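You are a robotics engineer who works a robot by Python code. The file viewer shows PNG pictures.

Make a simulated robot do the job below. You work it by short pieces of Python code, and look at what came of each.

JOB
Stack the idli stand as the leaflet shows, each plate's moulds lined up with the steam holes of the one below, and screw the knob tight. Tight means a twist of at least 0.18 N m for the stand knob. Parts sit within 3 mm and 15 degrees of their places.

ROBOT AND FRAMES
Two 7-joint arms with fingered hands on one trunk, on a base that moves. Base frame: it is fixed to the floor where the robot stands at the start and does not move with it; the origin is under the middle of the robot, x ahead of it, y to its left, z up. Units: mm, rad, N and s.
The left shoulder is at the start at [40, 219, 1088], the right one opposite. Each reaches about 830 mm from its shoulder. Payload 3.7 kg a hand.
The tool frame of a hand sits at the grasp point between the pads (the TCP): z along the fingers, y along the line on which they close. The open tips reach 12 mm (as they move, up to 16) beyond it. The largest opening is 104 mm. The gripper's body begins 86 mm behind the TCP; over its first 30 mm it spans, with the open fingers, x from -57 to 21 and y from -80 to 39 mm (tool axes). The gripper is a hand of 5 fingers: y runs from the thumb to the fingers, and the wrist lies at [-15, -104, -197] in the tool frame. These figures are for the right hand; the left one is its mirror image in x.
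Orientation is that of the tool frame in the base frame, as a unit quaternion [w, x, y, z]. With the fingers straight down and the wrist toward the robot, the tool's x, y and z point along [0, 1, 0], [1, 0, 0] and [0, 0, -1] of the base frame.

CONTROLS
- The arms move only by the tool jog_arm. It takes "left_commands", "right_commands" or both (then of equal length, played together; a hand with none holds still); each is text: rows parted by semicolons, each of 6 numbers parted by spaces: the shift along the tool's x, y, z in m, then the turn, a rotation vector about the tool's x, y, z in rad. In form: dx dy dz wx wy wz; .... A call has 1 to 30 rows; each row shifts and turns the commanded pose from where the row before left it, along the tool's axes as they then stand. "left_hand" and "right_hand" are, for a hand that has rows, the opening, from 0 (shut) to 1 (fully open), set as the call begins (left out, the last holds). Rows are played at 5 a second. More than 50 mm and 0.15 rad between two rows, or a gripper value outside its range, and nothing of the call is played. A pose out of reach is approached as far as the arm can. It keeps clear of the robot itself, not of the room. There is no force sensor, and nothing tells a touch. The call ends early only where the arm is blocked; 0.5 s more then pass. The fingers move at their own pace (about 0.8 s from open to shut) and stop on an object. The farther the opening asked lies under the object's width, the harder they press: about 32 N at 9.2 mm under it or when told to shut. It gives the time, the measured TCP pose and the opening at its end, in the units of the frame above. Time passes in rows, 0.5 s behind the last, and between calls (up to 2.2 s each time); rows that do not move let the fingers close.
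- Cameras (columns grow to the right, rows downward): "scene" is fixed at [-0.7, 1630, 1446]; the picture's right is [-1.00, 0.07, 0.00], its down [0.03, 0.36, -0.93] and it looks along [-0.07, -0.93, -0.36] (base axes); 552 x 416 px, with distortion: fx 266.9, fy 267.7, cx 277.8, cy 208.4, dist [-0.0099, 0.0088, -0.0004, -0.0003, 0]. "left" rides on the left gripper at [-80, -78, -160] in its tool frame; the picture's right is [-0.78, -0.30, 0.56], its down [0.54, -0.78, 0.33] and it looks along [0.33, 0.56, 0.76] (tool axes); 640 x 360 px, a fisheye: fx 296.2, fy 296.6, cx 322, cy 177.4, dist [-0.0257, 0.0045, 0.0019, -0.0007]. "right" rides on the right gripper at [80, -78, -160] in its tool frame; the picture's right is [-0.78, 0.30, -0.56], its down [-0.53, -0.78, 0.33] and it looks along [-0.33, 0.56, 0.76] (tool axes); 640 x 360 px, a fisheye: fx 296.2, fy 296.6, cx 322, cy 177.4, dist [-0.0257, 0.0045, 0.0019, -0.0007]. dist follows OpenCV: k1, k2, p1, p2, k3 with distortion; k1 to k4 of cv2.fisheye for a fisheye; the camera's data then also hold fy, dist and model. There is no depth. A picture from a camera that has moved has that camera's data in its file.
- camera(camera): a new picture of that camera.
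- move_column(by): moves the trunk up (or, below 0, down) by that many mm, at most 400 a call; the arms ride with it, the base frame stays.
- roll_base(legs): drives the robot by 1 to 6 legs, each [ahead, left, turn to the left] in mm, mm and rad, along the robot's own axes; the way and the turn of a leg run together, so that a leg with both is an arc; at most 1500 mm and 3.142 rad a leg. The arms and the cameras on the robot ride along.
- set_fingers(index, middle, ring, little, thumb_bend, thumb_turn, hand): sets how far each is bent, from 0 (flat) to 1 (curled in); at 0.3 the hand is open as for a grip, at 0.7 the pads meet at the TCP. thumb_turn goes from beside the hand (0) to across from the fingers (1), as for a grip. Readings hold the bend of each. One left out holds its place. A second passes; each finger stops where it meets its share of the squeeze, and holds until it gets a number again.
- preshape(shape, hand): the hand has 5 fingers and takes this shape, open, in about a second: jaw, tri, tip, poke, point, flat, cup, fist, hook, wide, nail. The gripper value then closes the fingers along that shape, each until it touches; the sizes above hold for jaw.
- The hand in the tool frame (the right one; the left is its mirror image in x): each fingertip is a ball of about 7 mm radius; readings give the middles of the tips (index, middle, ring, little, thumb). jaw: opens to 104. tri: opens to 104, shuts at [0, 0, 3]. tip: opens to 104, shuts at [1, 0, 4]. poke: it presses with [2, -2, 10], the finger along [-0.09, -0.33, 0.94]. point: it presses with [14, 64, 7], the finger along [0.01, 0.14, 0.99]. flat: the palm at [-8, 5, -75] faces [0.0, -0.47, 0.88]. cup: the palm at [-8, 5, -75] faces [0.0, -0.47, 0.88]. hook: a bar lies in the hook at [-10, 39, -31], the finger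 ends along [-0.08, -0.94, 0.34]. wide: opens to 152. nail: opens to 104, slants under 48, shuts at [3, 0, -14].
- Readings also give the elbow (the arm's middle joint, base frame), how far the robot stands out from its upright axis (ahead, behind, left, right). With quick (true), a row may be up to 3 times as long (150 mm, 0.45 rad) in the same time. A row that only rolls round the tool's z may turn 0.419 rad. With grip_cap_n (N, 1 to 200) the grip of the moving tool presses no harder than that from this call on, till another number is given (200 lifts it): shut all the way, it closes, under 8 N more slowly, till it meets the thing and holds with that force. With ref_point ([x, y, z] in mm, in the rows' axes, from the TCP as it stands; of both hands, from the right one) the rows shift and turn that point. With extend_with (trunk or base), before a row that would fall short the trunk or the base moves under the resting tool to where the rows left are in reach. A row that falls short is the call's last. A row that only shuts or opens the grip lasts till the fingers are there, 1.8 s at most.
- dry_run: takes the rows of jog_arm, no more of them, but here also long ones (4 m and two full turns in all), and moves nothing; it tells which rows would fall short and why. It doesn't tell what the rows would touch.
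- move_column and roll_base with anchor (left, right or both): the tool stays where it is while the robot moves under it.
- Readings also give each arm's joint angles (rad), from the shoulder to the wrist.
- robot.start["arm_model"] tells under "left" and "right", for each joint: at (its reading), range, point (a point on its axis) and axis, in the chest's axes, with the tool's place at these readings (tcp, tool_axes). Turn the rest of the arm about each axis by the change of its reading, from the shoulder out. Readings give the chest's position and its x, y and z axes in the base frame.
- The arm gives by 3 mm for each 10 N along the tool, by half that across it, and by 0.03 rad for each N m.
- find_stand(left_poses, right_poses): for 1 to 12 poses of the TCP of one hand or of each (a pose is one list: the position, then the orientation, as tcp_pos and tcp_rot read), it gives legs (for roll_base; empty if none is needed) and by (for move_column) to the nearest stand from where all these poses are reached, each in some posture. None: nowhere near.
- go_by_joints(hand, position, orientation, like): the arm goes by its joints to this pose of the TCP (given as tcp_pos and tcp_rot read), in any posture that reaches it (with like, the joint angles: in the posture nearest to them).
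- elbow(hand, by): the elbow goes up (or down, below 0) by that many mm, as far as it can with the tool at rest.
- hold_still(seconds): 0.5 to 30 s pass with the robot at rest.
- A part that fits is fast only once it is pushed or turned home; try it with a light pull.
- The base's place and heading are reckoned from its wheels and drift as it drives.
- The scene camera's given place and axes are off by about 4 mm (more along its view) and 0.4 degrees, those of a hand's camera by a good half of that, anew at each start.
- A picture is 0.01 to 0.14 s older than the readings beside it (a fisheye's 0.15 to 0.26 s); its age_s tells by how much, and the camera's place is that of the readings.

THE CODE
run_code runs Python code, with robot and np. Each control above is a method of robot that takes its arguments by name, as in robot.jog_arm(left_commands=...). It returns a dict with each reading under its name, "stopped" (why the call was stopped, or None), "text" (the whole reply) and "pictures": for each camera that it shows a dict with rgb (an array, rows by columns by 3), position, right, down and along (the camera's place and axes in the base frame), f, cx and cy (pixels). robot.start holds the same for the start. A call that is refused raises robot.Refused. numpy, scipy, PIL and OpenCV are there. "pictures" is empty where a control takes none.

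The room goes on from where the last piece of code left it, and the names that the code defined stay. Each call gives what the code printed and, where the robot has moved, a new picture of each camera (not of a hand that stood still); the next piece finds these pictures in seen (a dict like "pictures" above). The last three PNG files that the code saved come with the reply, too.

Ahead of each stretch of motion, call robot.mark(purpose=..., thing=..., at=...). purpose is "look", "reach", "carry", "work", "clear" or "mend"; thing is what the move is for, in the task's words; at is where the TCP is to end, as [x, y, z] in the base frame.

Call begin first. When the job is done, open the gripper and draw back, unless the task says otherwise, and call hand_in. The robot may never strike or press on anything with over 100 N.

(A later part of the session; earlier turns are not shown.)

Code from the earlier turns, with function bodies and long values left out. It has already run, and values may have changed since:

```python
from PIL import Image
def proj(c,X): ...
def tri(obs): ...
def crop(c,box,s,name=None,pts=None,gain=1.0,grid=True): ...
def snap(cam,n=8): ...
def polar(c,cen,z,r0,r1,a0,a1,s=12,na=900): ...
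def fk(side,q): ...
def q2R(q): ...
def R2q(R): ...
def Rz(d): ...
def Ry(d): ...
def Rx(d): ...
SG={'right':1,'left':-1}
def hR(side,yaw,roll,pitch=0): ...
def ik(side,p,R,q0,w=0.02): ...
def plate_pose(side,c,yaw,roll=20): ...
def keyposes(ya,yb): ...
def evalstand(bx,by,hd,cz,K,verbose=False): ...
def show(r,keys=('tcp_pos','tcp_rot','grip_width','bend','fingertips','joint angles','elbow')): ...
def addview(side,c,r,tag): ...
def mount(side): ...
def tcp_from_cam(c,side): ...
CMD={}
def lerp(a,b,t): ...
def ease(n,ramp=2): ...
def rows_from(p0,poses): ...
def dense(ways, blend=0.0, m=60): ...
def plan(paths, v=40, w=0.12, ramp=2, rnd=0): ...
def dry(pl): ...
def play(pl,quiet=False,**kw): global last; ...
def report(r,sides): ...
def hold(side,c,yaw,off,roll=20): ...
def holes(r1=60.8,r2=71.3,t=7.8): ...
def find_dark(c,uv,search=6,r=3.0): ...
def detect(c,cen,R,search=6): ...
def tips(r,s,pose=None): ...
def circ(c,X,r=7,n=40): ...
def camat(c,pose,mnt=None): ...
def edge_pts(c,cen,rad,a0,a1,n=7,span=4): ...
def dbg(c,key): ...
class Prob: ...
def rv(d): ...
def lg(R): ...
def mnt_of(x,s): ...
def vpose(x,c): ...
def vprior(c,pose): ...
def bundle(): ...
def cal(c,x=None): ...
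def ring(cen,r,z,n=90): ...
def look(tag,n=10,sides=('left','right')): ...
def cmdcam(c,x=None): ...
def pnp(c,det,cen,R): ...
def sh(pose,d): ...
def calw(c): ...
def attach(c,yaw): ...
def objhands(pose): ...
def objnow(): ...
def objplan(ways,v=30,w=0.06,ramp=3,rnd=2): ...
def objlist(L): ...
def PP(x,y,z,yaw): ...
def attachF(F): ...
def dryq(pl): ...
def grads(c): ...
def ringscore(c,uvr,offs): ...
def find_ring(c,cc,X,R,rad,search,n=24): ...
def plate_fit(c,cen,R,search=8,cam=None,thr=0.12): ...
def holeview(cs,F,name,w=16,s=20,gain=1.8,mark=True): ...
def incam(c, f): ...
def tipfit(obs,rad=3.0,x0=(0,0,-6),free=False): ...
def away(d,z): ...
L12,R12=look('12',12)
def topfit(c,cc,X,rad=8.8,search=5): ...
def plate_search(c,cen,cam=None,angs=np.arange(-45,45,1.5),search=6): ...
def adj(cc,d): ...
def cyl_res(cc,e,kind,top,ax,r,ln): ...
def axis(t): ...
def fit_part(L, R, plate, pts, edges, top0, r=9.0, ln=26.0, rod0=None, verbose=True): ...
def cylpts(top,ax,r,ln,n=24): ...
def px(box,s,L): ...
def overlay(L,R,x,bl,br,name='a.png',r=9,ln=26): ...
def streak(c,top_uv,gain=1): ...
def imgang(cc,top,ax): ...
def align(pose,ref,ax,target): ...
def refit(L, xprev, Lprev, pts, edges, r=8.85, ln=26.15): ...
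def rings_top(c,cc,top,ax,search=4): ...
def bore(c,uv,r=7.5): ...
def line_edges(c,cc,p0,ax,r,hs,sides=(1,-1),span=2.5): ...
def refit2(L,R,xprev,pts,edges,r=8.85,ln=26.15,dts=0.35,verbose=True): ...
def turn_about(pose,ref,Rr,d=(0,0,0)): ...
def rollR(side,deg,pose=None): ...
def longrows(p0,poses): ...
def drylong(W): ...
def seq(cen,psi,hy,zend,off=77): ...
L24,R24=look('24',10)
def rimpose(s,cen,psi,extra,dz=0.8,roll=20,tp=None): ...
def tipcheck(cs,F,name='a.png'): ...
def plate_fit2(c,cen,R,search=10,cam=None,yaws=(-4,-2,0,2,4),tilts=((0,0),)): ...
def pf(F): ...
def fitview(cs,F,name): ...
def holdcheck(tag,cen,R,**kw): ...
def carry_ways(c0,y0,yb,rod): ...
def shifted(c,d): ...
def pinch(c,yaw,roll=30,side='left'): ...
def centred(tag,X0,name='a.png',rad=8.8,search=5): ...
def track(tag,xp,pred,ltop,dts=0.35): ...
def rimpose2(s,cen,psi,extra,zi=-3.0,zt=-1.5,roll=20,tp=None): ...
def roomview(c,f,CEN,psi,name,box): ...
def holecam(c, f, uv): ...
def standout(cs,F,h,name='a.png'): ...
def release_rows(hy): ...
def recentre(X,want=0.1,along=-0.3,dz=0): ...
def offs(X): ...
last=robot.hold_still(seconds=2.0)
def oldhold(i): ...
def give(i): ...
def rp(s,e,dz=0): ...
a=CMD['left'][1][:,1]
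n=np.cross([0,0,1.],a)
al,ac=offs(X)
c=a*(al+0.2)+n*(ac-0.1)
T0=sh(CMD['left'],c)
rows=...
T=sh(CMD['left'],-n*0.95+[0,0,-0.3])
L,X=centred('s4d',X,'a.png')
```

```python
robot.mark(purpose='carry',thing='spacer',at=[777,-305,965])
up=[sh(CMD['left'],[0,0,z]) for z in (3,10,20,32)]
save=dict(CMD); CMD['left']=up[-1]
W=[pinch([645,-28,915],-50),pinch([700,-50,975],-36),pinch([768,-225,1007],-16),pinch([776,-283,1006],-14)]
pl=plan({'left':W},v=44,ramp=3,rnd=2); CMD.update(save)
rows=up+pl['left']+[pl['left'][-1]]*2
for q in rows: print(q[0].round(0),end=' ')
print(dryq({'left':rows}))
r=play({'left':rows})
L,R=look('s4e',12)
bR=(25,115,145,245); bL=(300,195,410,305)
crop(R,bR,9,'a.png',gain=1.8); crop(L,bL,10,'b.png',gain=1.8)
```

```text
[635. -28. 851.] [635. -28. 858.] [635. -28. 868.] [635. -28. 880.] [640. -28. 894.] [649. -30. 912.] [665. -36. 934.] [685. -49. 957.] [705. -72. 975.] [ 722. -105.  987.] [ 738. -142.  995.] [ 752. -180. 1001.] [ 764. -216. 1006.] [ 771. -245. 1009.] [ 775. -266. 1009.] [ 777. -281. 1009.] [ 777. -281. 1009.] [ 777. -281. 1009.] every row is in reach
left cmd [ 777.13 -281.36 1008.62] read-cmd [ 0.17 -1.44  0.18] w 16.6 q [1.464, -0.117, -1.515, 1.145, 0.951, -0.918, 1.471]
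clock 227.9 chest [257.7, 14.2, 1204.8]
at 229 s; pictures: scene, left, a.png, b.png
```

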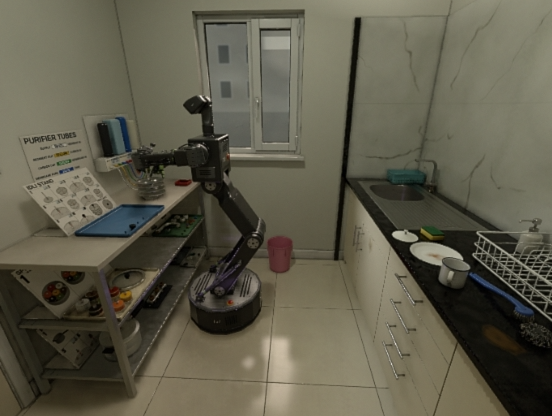

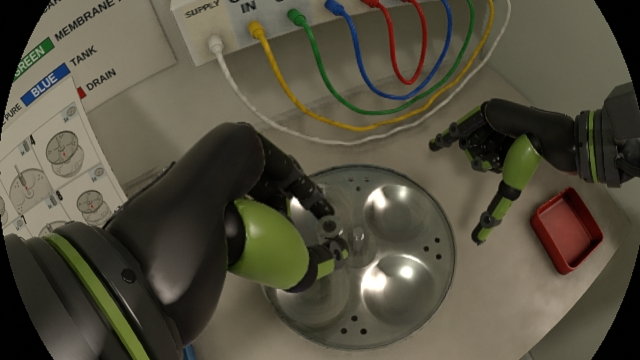

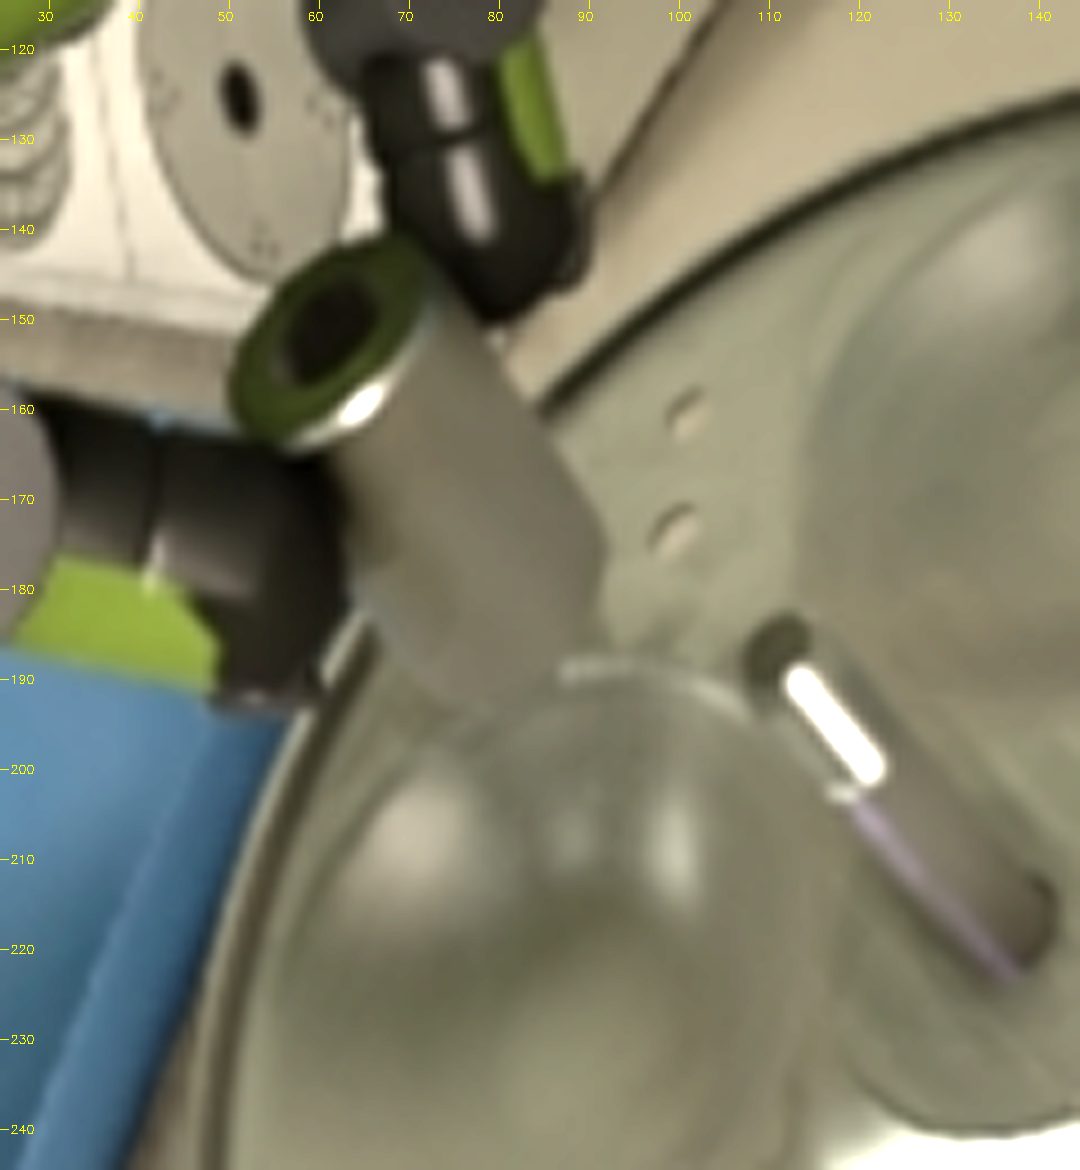

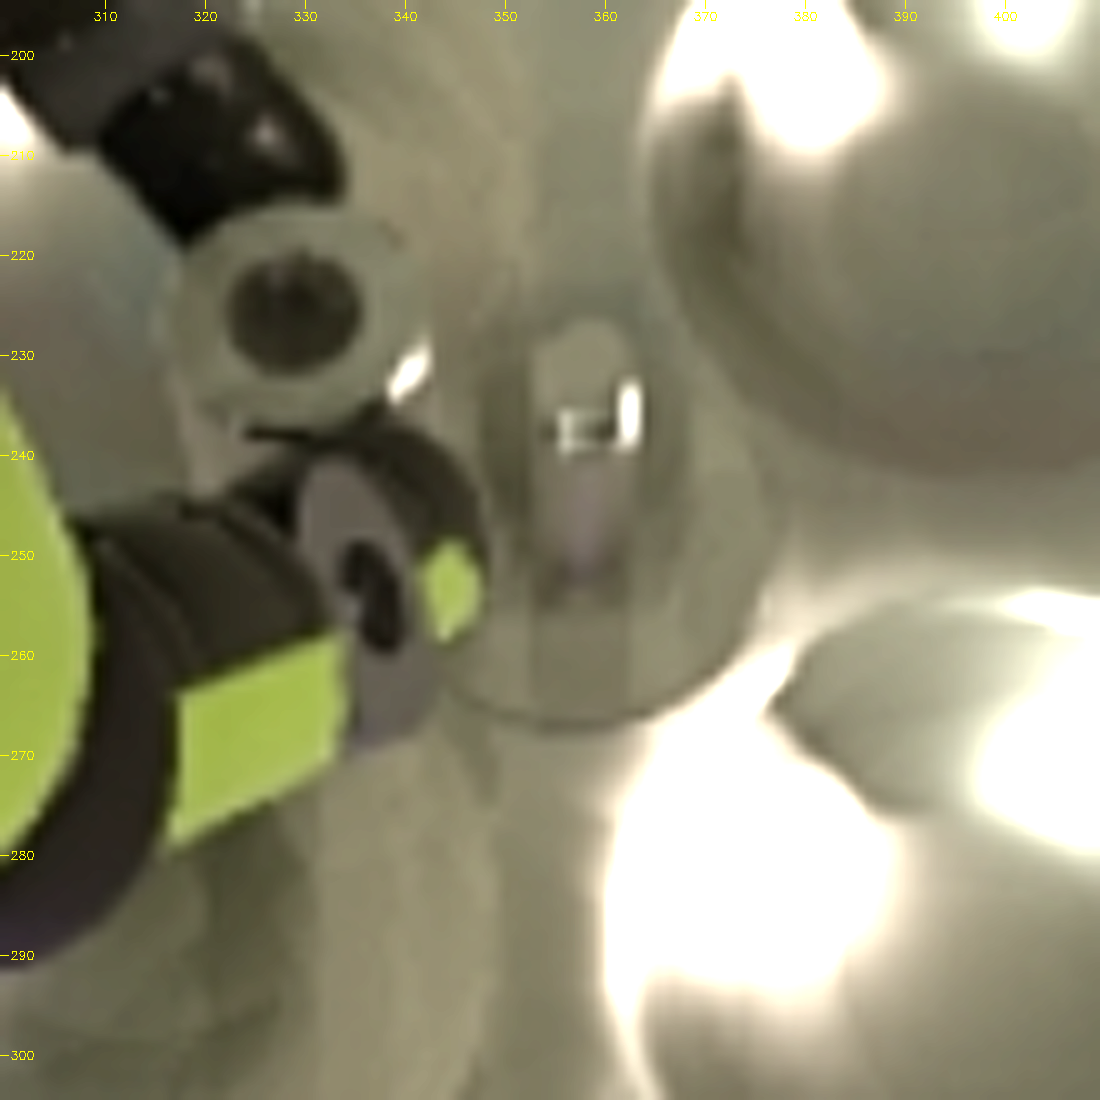

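```python
pts=[('left','top',px(bL,10,[(295,314)])[0]),('left','rod',px(bL,10,[(584,357)])[0]),('right','top',px(bR,9,[(329,330)])[0]),('right','rod',px(bR,9,[(778,650)])[0])]
edges=[('right','side',px(bR,9,[(503,367),(530,405),(565,458),(588,495),(378,625)])),('right','bot',px(bR,9,[(607,550),(601,600),(480,713),(440,702)]))]
x=fit_part(L,R,(np.array([777,-306,938.]),-36.5),pts,edges,np.array([777,-283,1009.]),r=8.85,ln=26.15)
overlay(L,R,x,bL,(25,125,145,235))
```

```text
left top [-0.02 -0.09]
left rod [-0.01  0.06]
right top [-0.04  0.11]
right rod [-0.   -0.03]
right side [-0.12  0.08  0.17  0.12 -0.14]
right bot [-0.37 -0.06  0.37 -0.01]
dr [-0.75  1.22 -2.08  0.04 -0.21  0.1 ] [0.91 1.   0.74 0.26 0.24 0.24]
dl [ 0.   -0.    0.   -0.17  0.01 -0.01] [0.   0.   0.   0.23 0.22 0.23]
pl [ 776.14 -305.43  938.92  -35.57] [0.96 1.04 0.54 0.24]
pt [-0.1   0.23] [0.27 0.24]
rod [ 776.15 -305.51  979.38] [0.89 0.95 0.57]
top [ 778.19 -283.64 1010.83] [0.76 0.81 0.55]
tilt [5.19 0.4 ] [1.42 2.06]
ln [26.21] [0.48]
r [8.85] [0.11]
bottom [ 775.82 -283.82  984.72] rod-bottom [  0.33 -21.68  -5.34] tilt [5.19 0.4 ]
at 229 s; pictures: a.png
```

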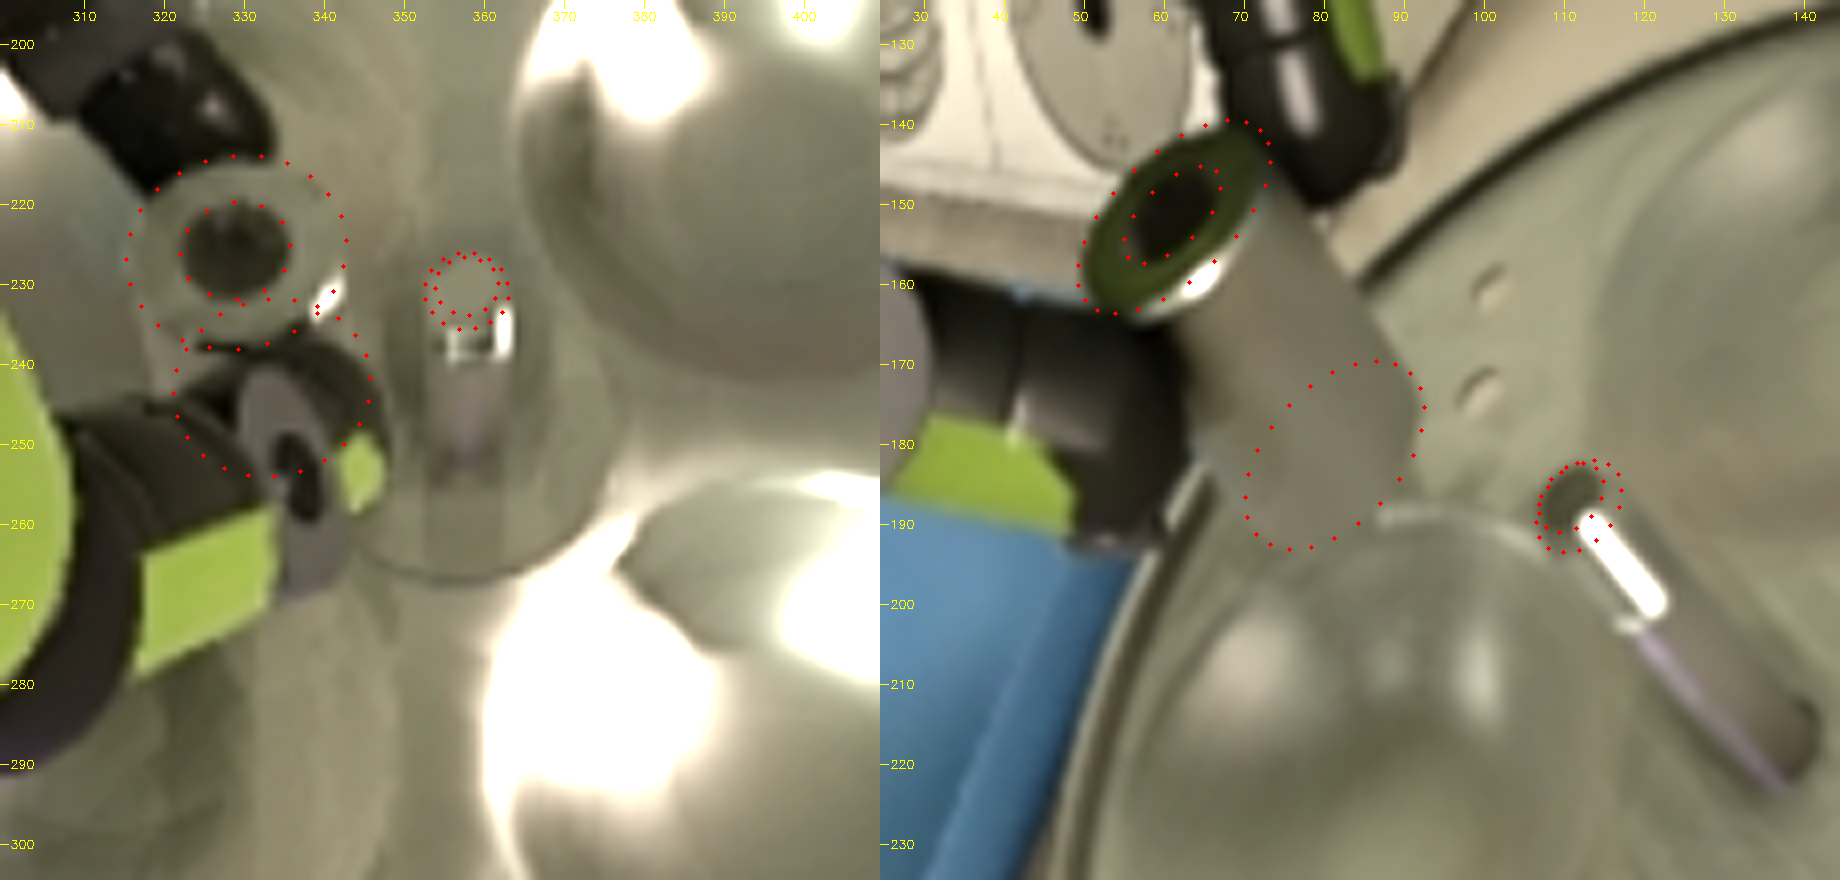

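```python
crop(L,(305,210,355,260),20,'b.png',gain=2.2)
e2=edges+[('left','side',px(bL,10,[(184,435),(191,475)]))]
xb=fit_part(L,R,(np.array([777,-306,938.]),-36.5),pts,e2,np.array([777,-283,1009.]),r=8.85,ln=26.15)
overlay(L,R,xb,bL,(25,125,145,235))
```

```text
left top [-0.09 -0.06]
left rod [-0.01  0.05]
right top [0.05 0.2 ]
right rod [-0.01 -0.02]
right side [-0.16  0.06  0.18  0.14 -0.18]
right bot [-0.25  0.02  0.45  0.05]
left side [-0.05  0.18]
dr [-0.73  1.16 -2.06  0.05 -0.21  0.1 ] [0.91 1.   0.74 0.26 0.24 0.24]
dl [ 0.   -0.    0.   -0.18  0.01 -0.01] [0.   0.   0.   0.23 0.22 0.23]
pl [ 776.15 -305.46  938.96  -35.57] [0.96 1.04 0.54 0.24]
pt [-0.09  0.23] [0.27 0.24]
rod [ 776.16 -305.54  979.41] [0.89 0.95 0.58]
top [ 778.25 -283.63 1010.74] [0.76 0.81 0.54]
tilt [ 3.83 -1.78] [0.85 0.92]
ln [26.63] [0.4]
r [8.93] [0.1]
bottom [ 776.47 -282.81  984.18] rod-bottom [ -0.31 -22.73  -4.77] tilt [ 3.83 -1.78]
at 229 s; pictures: b.png, a.png
```

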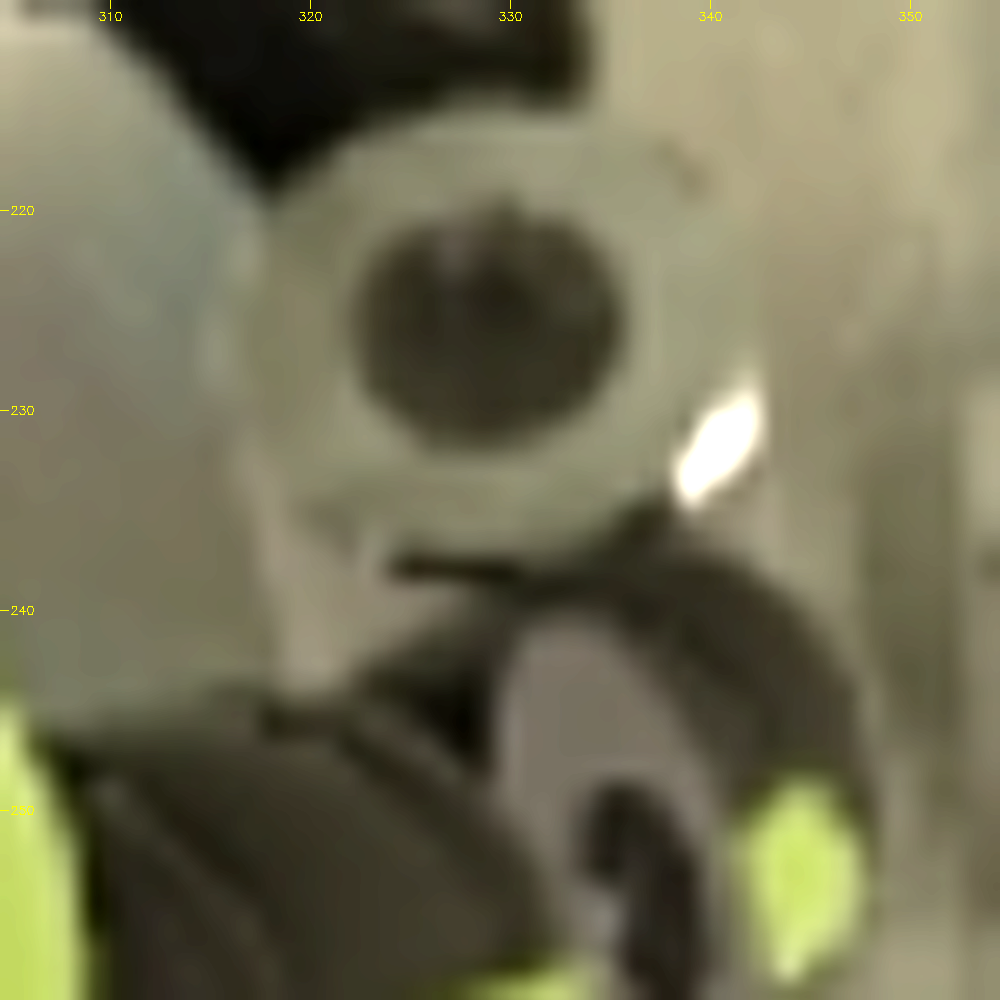

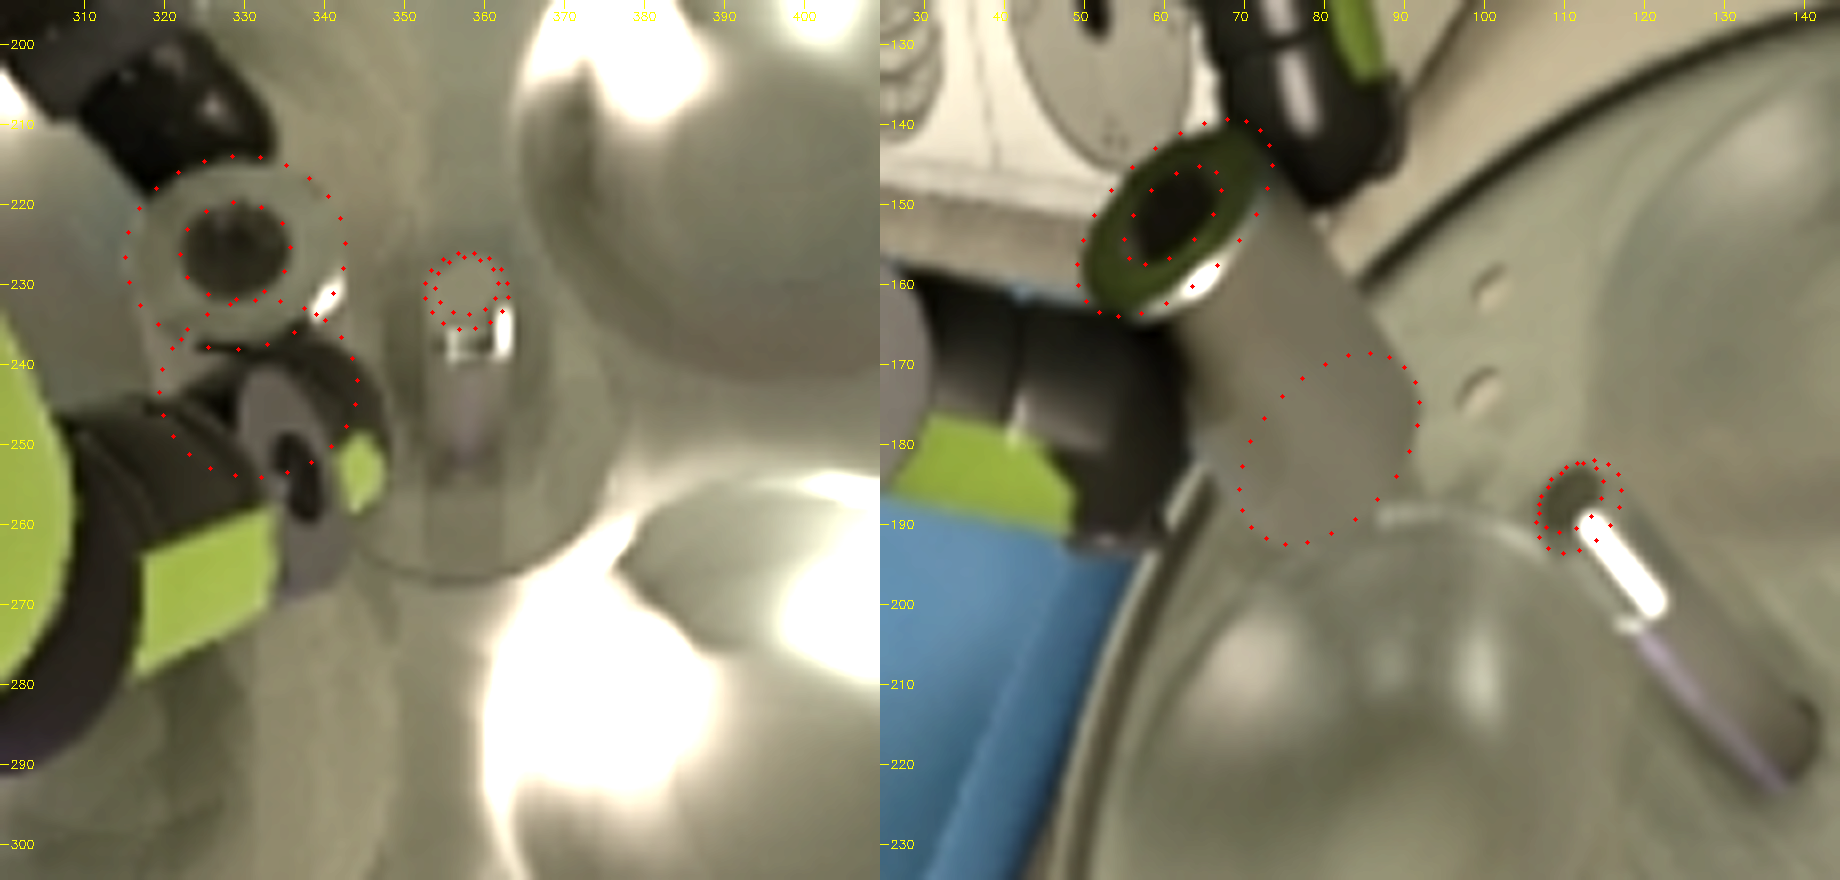

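```python
x=xb; x['bot']=x['top']-x['ax']*26.15
tgt=x['rod']+[-0.3,0,2.5]
T=align(CMD['left'],x['bot'],axis(x['tilt']*0.95),tgt)
pred=tgt+[0,0,26.15]
pl=plan({'left':[T]},v=10,ramp=2); pl['left']+=[T]*3
print(dryq(pl))
r=play(pl)
L,R,x2=track('s4f',x,pred,px(bL,10,[(295,314)])[0])
```

```text
every row is in reach
left cmd [ 774.97 -303.37 1005.81] read-cmd [-1.57 -1.73  1.09] w 15.0 q [1.443, -0.164, -1.532, 1.121, 0.838, -0.874, 1.539]
clock 232.0 chest [257.6, 14.0, 1204.8]
pred [ 87.96 157.32] seen [ 86.92 158.72]
{'left': 9, 'right': 7} dl [-0.56  0.38  0.18 -0.07  0.03 -0.05] dr [ 0.08  0.03 -0.09 -0.03  0.03 -0.  ] dt [-0.24  0.03 -0.09]
rod-bottom [ 1.23 -0.09 -2.58] tilt [ 0.22 -0.01]
at 233 s; pictures: scene, left, a.png
```

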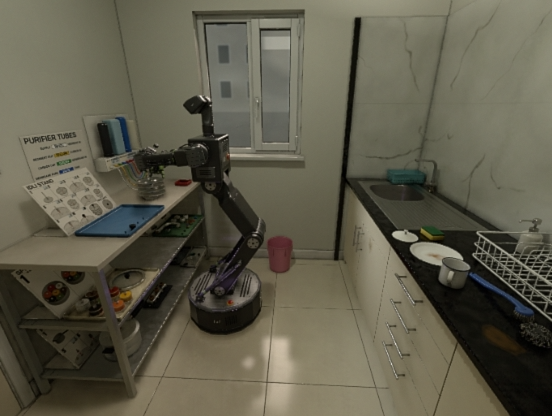

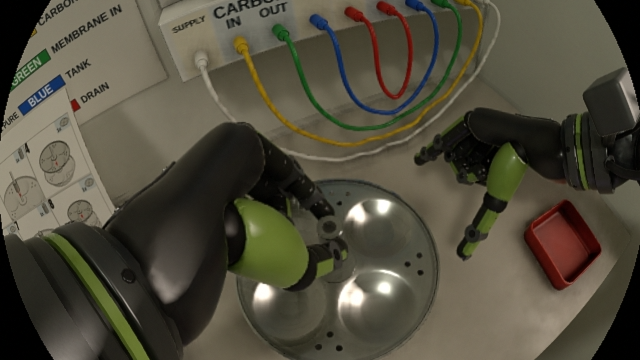

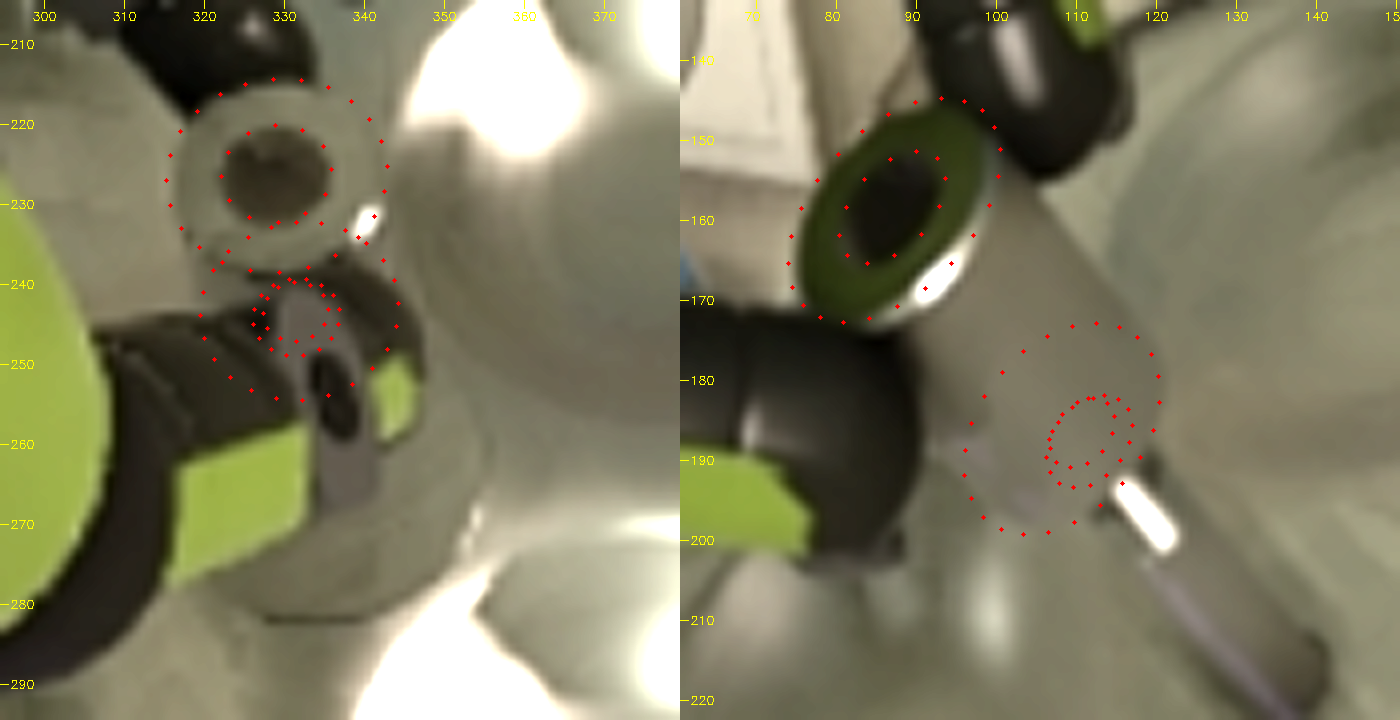

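```python
bx=(61,133,151,223)
ed=line_edges(R,x2['C']['right'],x2['top'],x2['ax'],8.85,(-9,-13,-17,-21,-24),sides=(1,-1),span=2.0); print(ed)
uv=bore(R,np.array([86.9,158.6]))+[0,0.15]
x2=refit2(L,R,x,[('left','top',np.array([329.0,226.6])),('right','top',uv)],[('right','side',ed)],dts=0.6)
overlay(L,R,x2,(295,205,380,295),bx)
```

```text
[[106.08 157.65]
 [ 83.58 179.54]
 [109.43 161.86]
 [ 87.37 183.41]
 [112.39 166.14]
 [ 90.7  187.46]
 [115.79 169.93]
 [ 94.34 191.04]
 [117.93 172.94]
 [ 96.95 193.7 ]]
left top [ 0.08 -0.02]
right top [ 0.09 -0.15]
right side [-0.02  0.13  0.11  0.01  0.    0.17  0.26  0.04  0.18 -0.  ]
right rod [ 0.02  0.12 -0.18 -0.92 -0.05  0.01 -0.22  0.21 -0.09  0.14  0.17]
{'left': 9, 'right': 7} dl [-0.37  0.22  0.35 -0.03  0.08 -0.05] dr [ 0.05  0.06 -0.14 -0.03  0.02  0.  ] dt [-0.37  0.13 -0.31]
rod-bottom [ 0.78  0.37 -2.46] tilt [-0.94  1.13]
at 233 s; pictures: a.png
```

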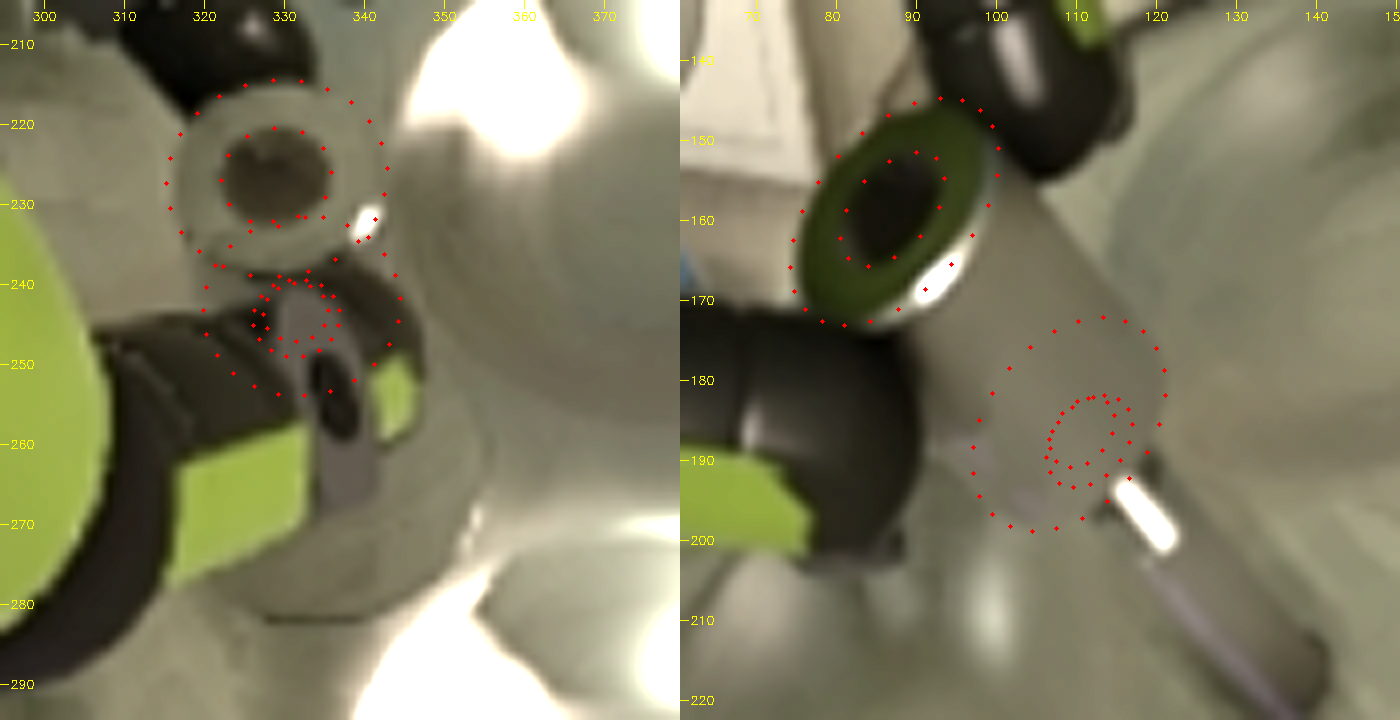

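```python
c=np.array([0.9,0.15,0])
T0=sh(CMD['left'],c)
rows=[T0,T0,sh(T0,[0,0,-2.5]),sh(T0,[0,0,-6]),sh(T0,[0,0,-11]),sh(T0,[0,0,-15.5])]; rows+=[rows[-1]]*2
r=play({'left':rows})
pred=x2['top']+c+[0,0,-15.5]
L,R,x3=track('s4g',x2,pred,np.array([329.0,226.6]))
```

```text
left cmd [ 775.87 -303.22  990.31] read-cmd [-1.67 -1.78  1.69] w 15.5 q [1.415, -0.168, -1.557, 1.107, 0.812, -0.843, 1.555]
clock 236.3 chest [258.7, 13.5, 1208.7]
pred [100.2  174.23] seen [ 98.54 173.43]
{'left': 10, 'right': 7} dl [-0.65  1.37  0.95 -0.29 -0.07  0.03] dr [-0.05 -0.    0.11 -0.02 -0.01 -0.  ] dt [ 0.11 -0.02 -0.07]
rod-bottom [ 0.16 -0.18 11.86] tilt [-1.01  1.42]
at 237 s; pictures: scene, left, a.png
```

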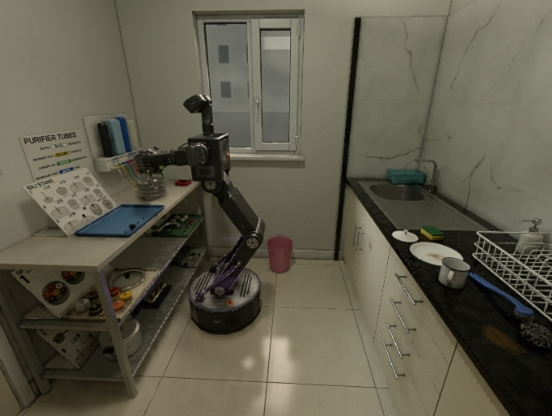

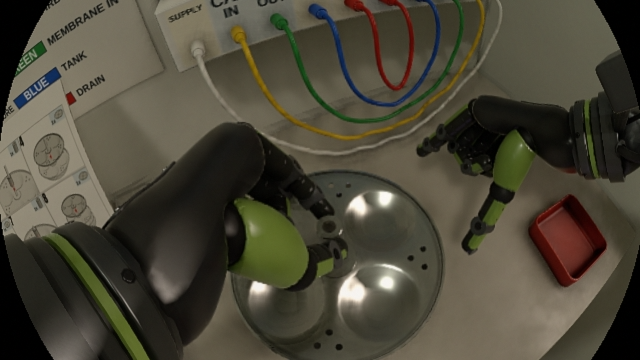

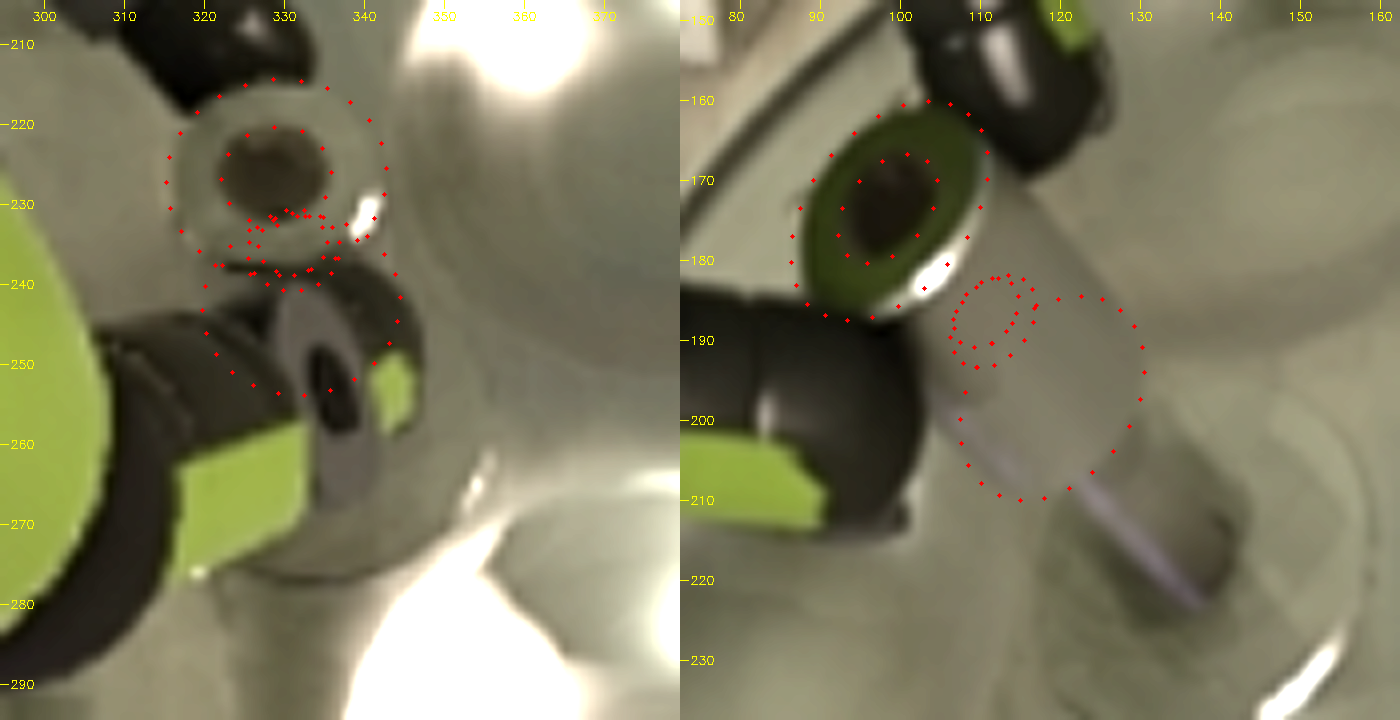

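```python
drop=x3['bot'][2]-(x3['pl'][2]+2)-0.1; print(drop)
T=sh(CMD['left'],[0.2,-0.2,-drop])
pl=plan({'left':[T]},v=8,ramp=2); pl['left']+=[T]*1
r=play(pl)
L,R=look('s4h',10)
crop(R,(70,150,190,270),8,'a.png',gain=1.8,pts=proj(x3['C']['right'],cylpts(np.r_[x3['rod'][:2],x3['pl'][2]+2+26.15],np.array([0,0,1.]),9,26.15)))
crop(L,(280,170,390,290),8,'b.png',gain=1.8)
```

```text
26.4888974557713
left cmd [ 776.07 -303.42  963.82] read-cmd [ 0.33 -1.98  2.08] w 13.7 q [1.365, -0.176, -1.574, 1.072, 0.768, -0.803, 1.56]
clock 240.8 chest [258.3, 13.5, 1208.7]
at 241 s; pictures: scene, left, a.png, b.png
```

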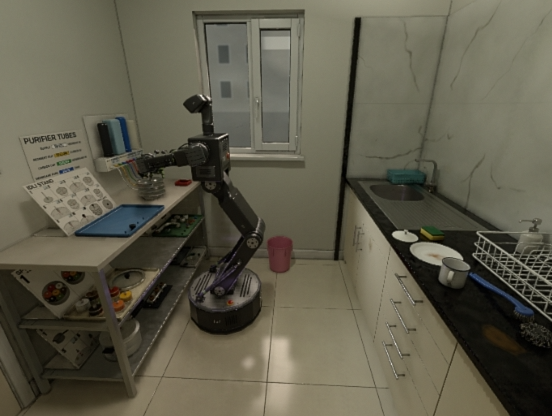

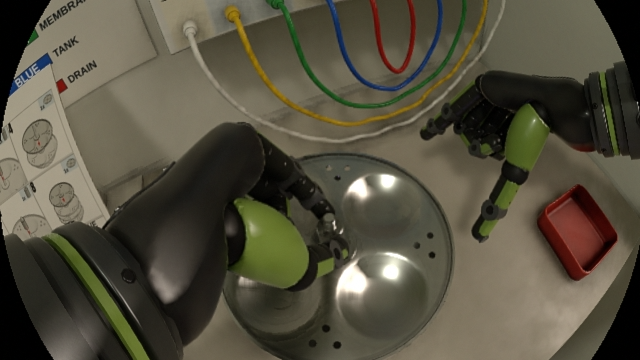

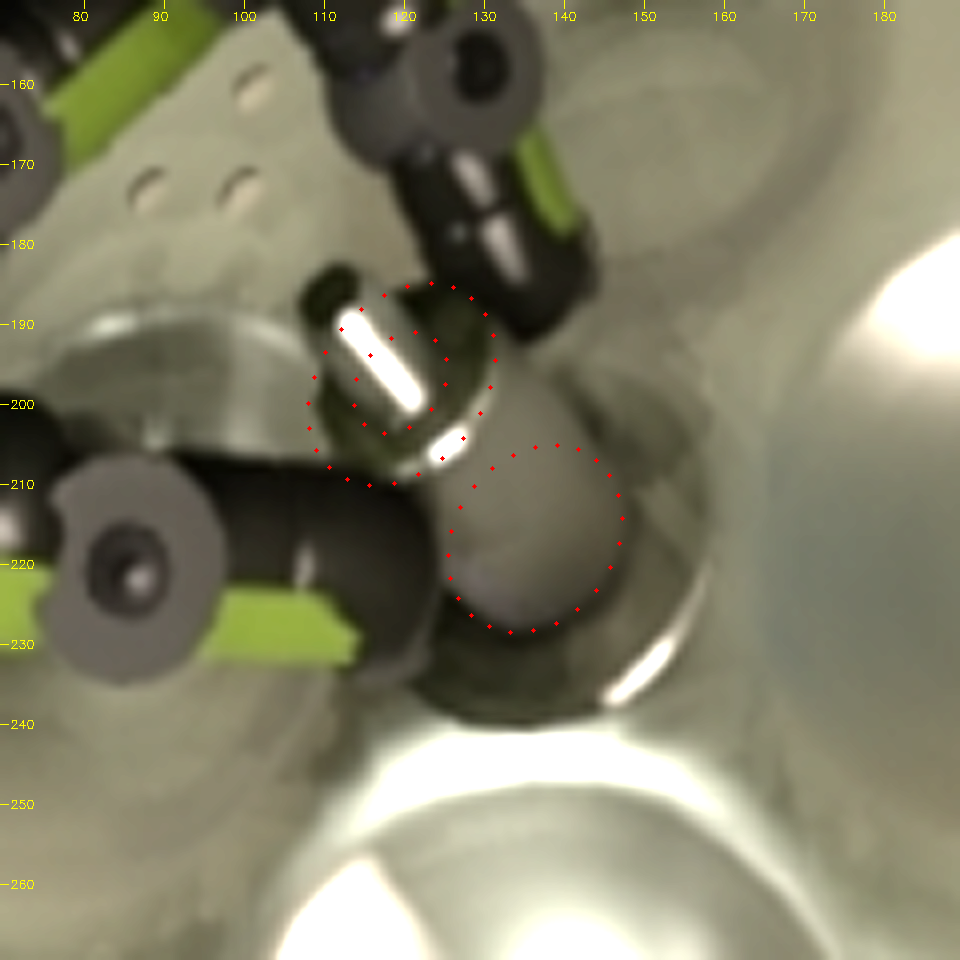

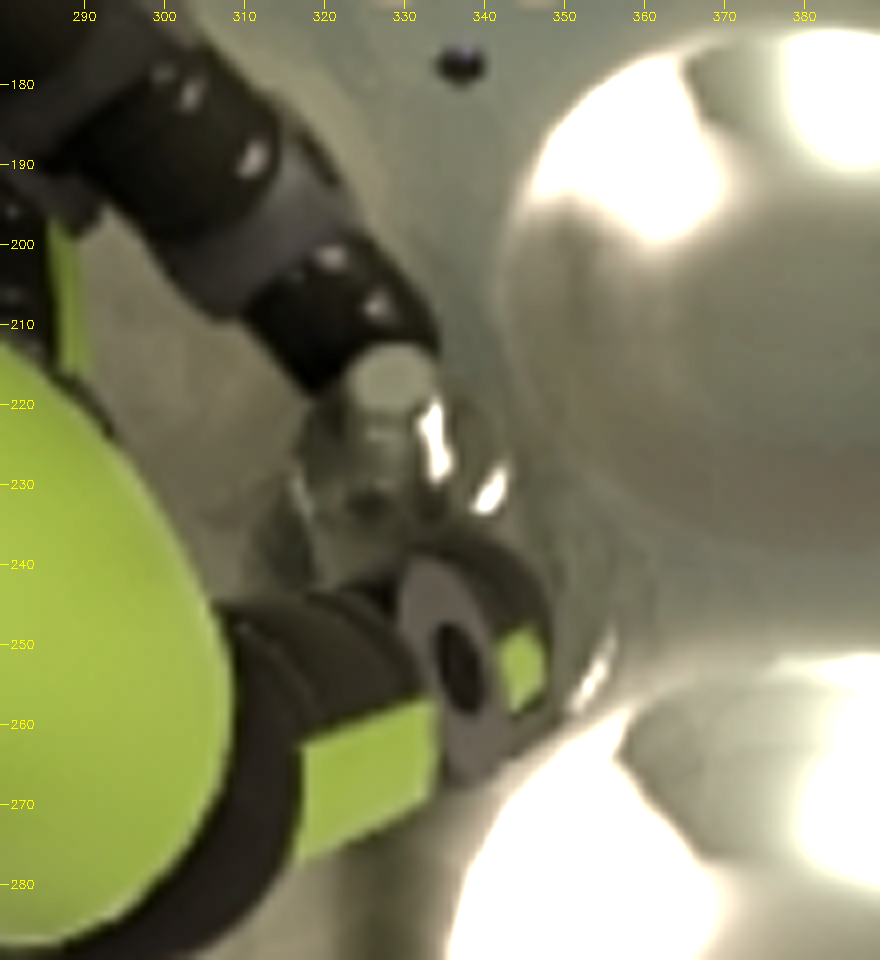

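```python
import json
for s in SG: print(s,robot.start['arm_model'][s])
print(last['text'])
K0=np.array([680,277,850.])
ims=[]
for nm in ('L1','R1','L12','R24','R42','R43','L24','L42','R29'):
    c=globals()[nm]; u,v=proj(c,K0)[0]; print(nm,u,v,np.linalg.norm(c['position']-K0))
```

```text
right {'at': [1.3905, 0.87406, -0.73618, 1.76627, -2.03715, 1.78408, -2.51694], 'range': [[-1.15192, 2.96706], [-0.40143, 2.56563], [-2.56563, 2.56563], [0.03491, 2.51327], [-2.86234, 2.86234], [-2.00713, 2.00713], [-3.00197, 3.00197]], 'point': [[37.4, -149.9, 0.8], [37.4, -218.4, 0.8], [97.6, -291.4, -9.9], [250.6, -453.1, -22.3], [312.6, -412.9, 38.6], [412.8, -299.0, 167.6], [446.0, -299.0, 123.8]], 'axis': [[0.0, -1.0, 0.0006], [-0.177, -0.0006, -0.9842], [0.6316, -0.767, -0.1131], [-0.4404, -0.4751, 0.7618], [0.5032, 0.5721, 0.6477], [-0.4661, 0.8108, -0.354], [0.6046, -0.0002, -0.7965]], 'slides': [False, False, False, False, False, False, False], 'tcp': [517.9, -284.0, -29.3], 'tool_axes': [[-0.0004, 1.0, -0.0005], [1.0, 0.0004, 0.0035], [0.0035, -0.0005, -1.0]]}
left {'at': [1.58947, 0.47944, -0.8409, 1.50954, 0.96709, -1.88129, 0.72676], 'range': [[-1.15192, 2.96706], [-0.40143, 2.56563], [-2.56563, 2.56563], [0.03491, 2.51327], [-2.86234, 2.86234], [-2.00713, 2.00713], [-3.00197, 3.00197]], 'point': [[37.4, 151.3, 0.6], [37.4, 219.8, 0.5], [121.9, 263.7, 2.3], [325.4, 353.0, 19.9], [378.6, 303.8, 82.6], [455.0, 178.2, 216.8], [488.2, 178.1, 173.0]], 'axis': [[0.0, -1.0, 0.0006], [-0.0211, 0.0006, 0.9998], [-0.887, -0.4613, -0.0184], [0.3233, -0.5921, -0.7382], [-0.3834, 0.6312, -0.6742], [-0.5287, -0.7486, -0.4002], [-0.604, 0.0005, 0.797]], 'slides': [False, False, False, False, False, False, False], 'tcp': [560.0, 163.0, 19.9], 'tool_axes': [[-0.0012, 1.0, -0.0015], [1.0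, 0.0012, 0.0027], [0.0027, -0.0015, -1.0]]}
clock: 240.8
left_tcp_pos: [776.4, -305.4, 965.9]
left_tcp_rot: [0.193, 0.767, 0.583, -0.187]
left_grip_width: 13.7
left_shape: tip
left_bend: [0.63, 1.0, 1.0, 1.0, 0.65, 1.0]
left_fingertips: [[-0.8, 15.7, 4.1], [8.3, -3.0, -57.6], [24.4, -5.2, -64.6], [36.8, -5.8, -69.1], [-0.7, -12.8, 2.6]]
left_joint angles: [1.365, -0.176, -1.574, 1.072, 0.768, -0.803, 1.56]
left_elbow: [611.1, 120.3, 1141.9]
right_tcp_pos: [772.8, -433.8, 934.2]
right_tcp_rot: [-0.147, 0.792, 0.553, 0.214]
right_grip_width: 96.0
right_shape: tip
right_bend: [0.32, 0.93, 0.95, 0.96, 0.33, 0.97]
right_fingertips: [[0.0, 56.4, 2.8], [-9.0, -4.1, -47.5], [-24.4, -7.8, -56.1], [-35.8, -7.7, -60.9], [0.1, -60.3, 1.3]]
right_joint angles: [1.208, 1.239, -1.442, 1.463, -1.494, 0.543, -2.615]
right_elbow: [349.3, -510.3, 1166.8]
left joints allow a turn about the tool's z of: [0.524, -0.524]
trunk travel left (down, up): [-443.0, 29.0]
robot x, y, heading: [253.7, 15.7, -0.123]
stands out: [633.0, 310.0, 278.0, 576.0]
chest position: [258.3, 13.5, 1208.7]
chest axes: [[0.993, -0.1181, -0.0024], [0.1181, 0.993, 0.0028], [0.0021, -0.0031, 1.0]]
L1 401.3622559215786 383.6237816326428 578.858350548733
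R1 -61.260460555989994 135.60111335711247 701.1468676390132
L12 237.38430124257852 299.2220415822709 229.36473137777736
R24 62.68893134141331 331.7481396601353 248.43147948679928
R42 58.052754181430544 342.53038874406803 234.8123931993368
R43 39.18668555332454 339.00098776226577 212.83921161289805
L24 450.29931667456765 413.4776381036231 216.64590926209524
L42 465.79239947937424 419.00038559115836 205.03836226423584
R29 51.012689925730115 337.9558654488817 240.14424831754772
at 241 s; pictures: none, as the robot has not moved
```

```python
ims=[]
for nm in ('L12','R24','R25','R28'):
    c=globals()[nm]; u,v=proj(c,K0)[0]; v=min(v,319); u=max(u,41)
    ims.append(crop(c,(int(u)-40,int(v)-40,int(u)+40,int(v)+40),6,gain=2.5))
Image.fromarray(np.hstack(ims)).save('a.png')
Image.fromarray(np.vstack([L12['rgb'],R24['rgb']])).resize((1280,1440)).save('b.png')
for nm in ('L13','L33','L2','R2'):
    c=globals()[nm]; print(nm,proj(c,K0)[0],np.linalg.norm(c['position']-K0))
S=snap('scene',16); u,v=proj(S,K0)[0]; print(u,v); crop(S,(int(u)-30,int(v)-25,int(u)+30,int(v)+20),16,'c.png',gain=1.5)
```

```text
L13 [210.75 288.1 ] 198.75374210313632
L33 [182.61 426.87] 238.7963358177843
L2 [235.74 447.67] 293.01022166470574
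R2 [-16.8 232.2] 378.687417271818
132.0306139633074 224.38296448100732
at 244 s; pictures: a.png, b.png, c.png
```

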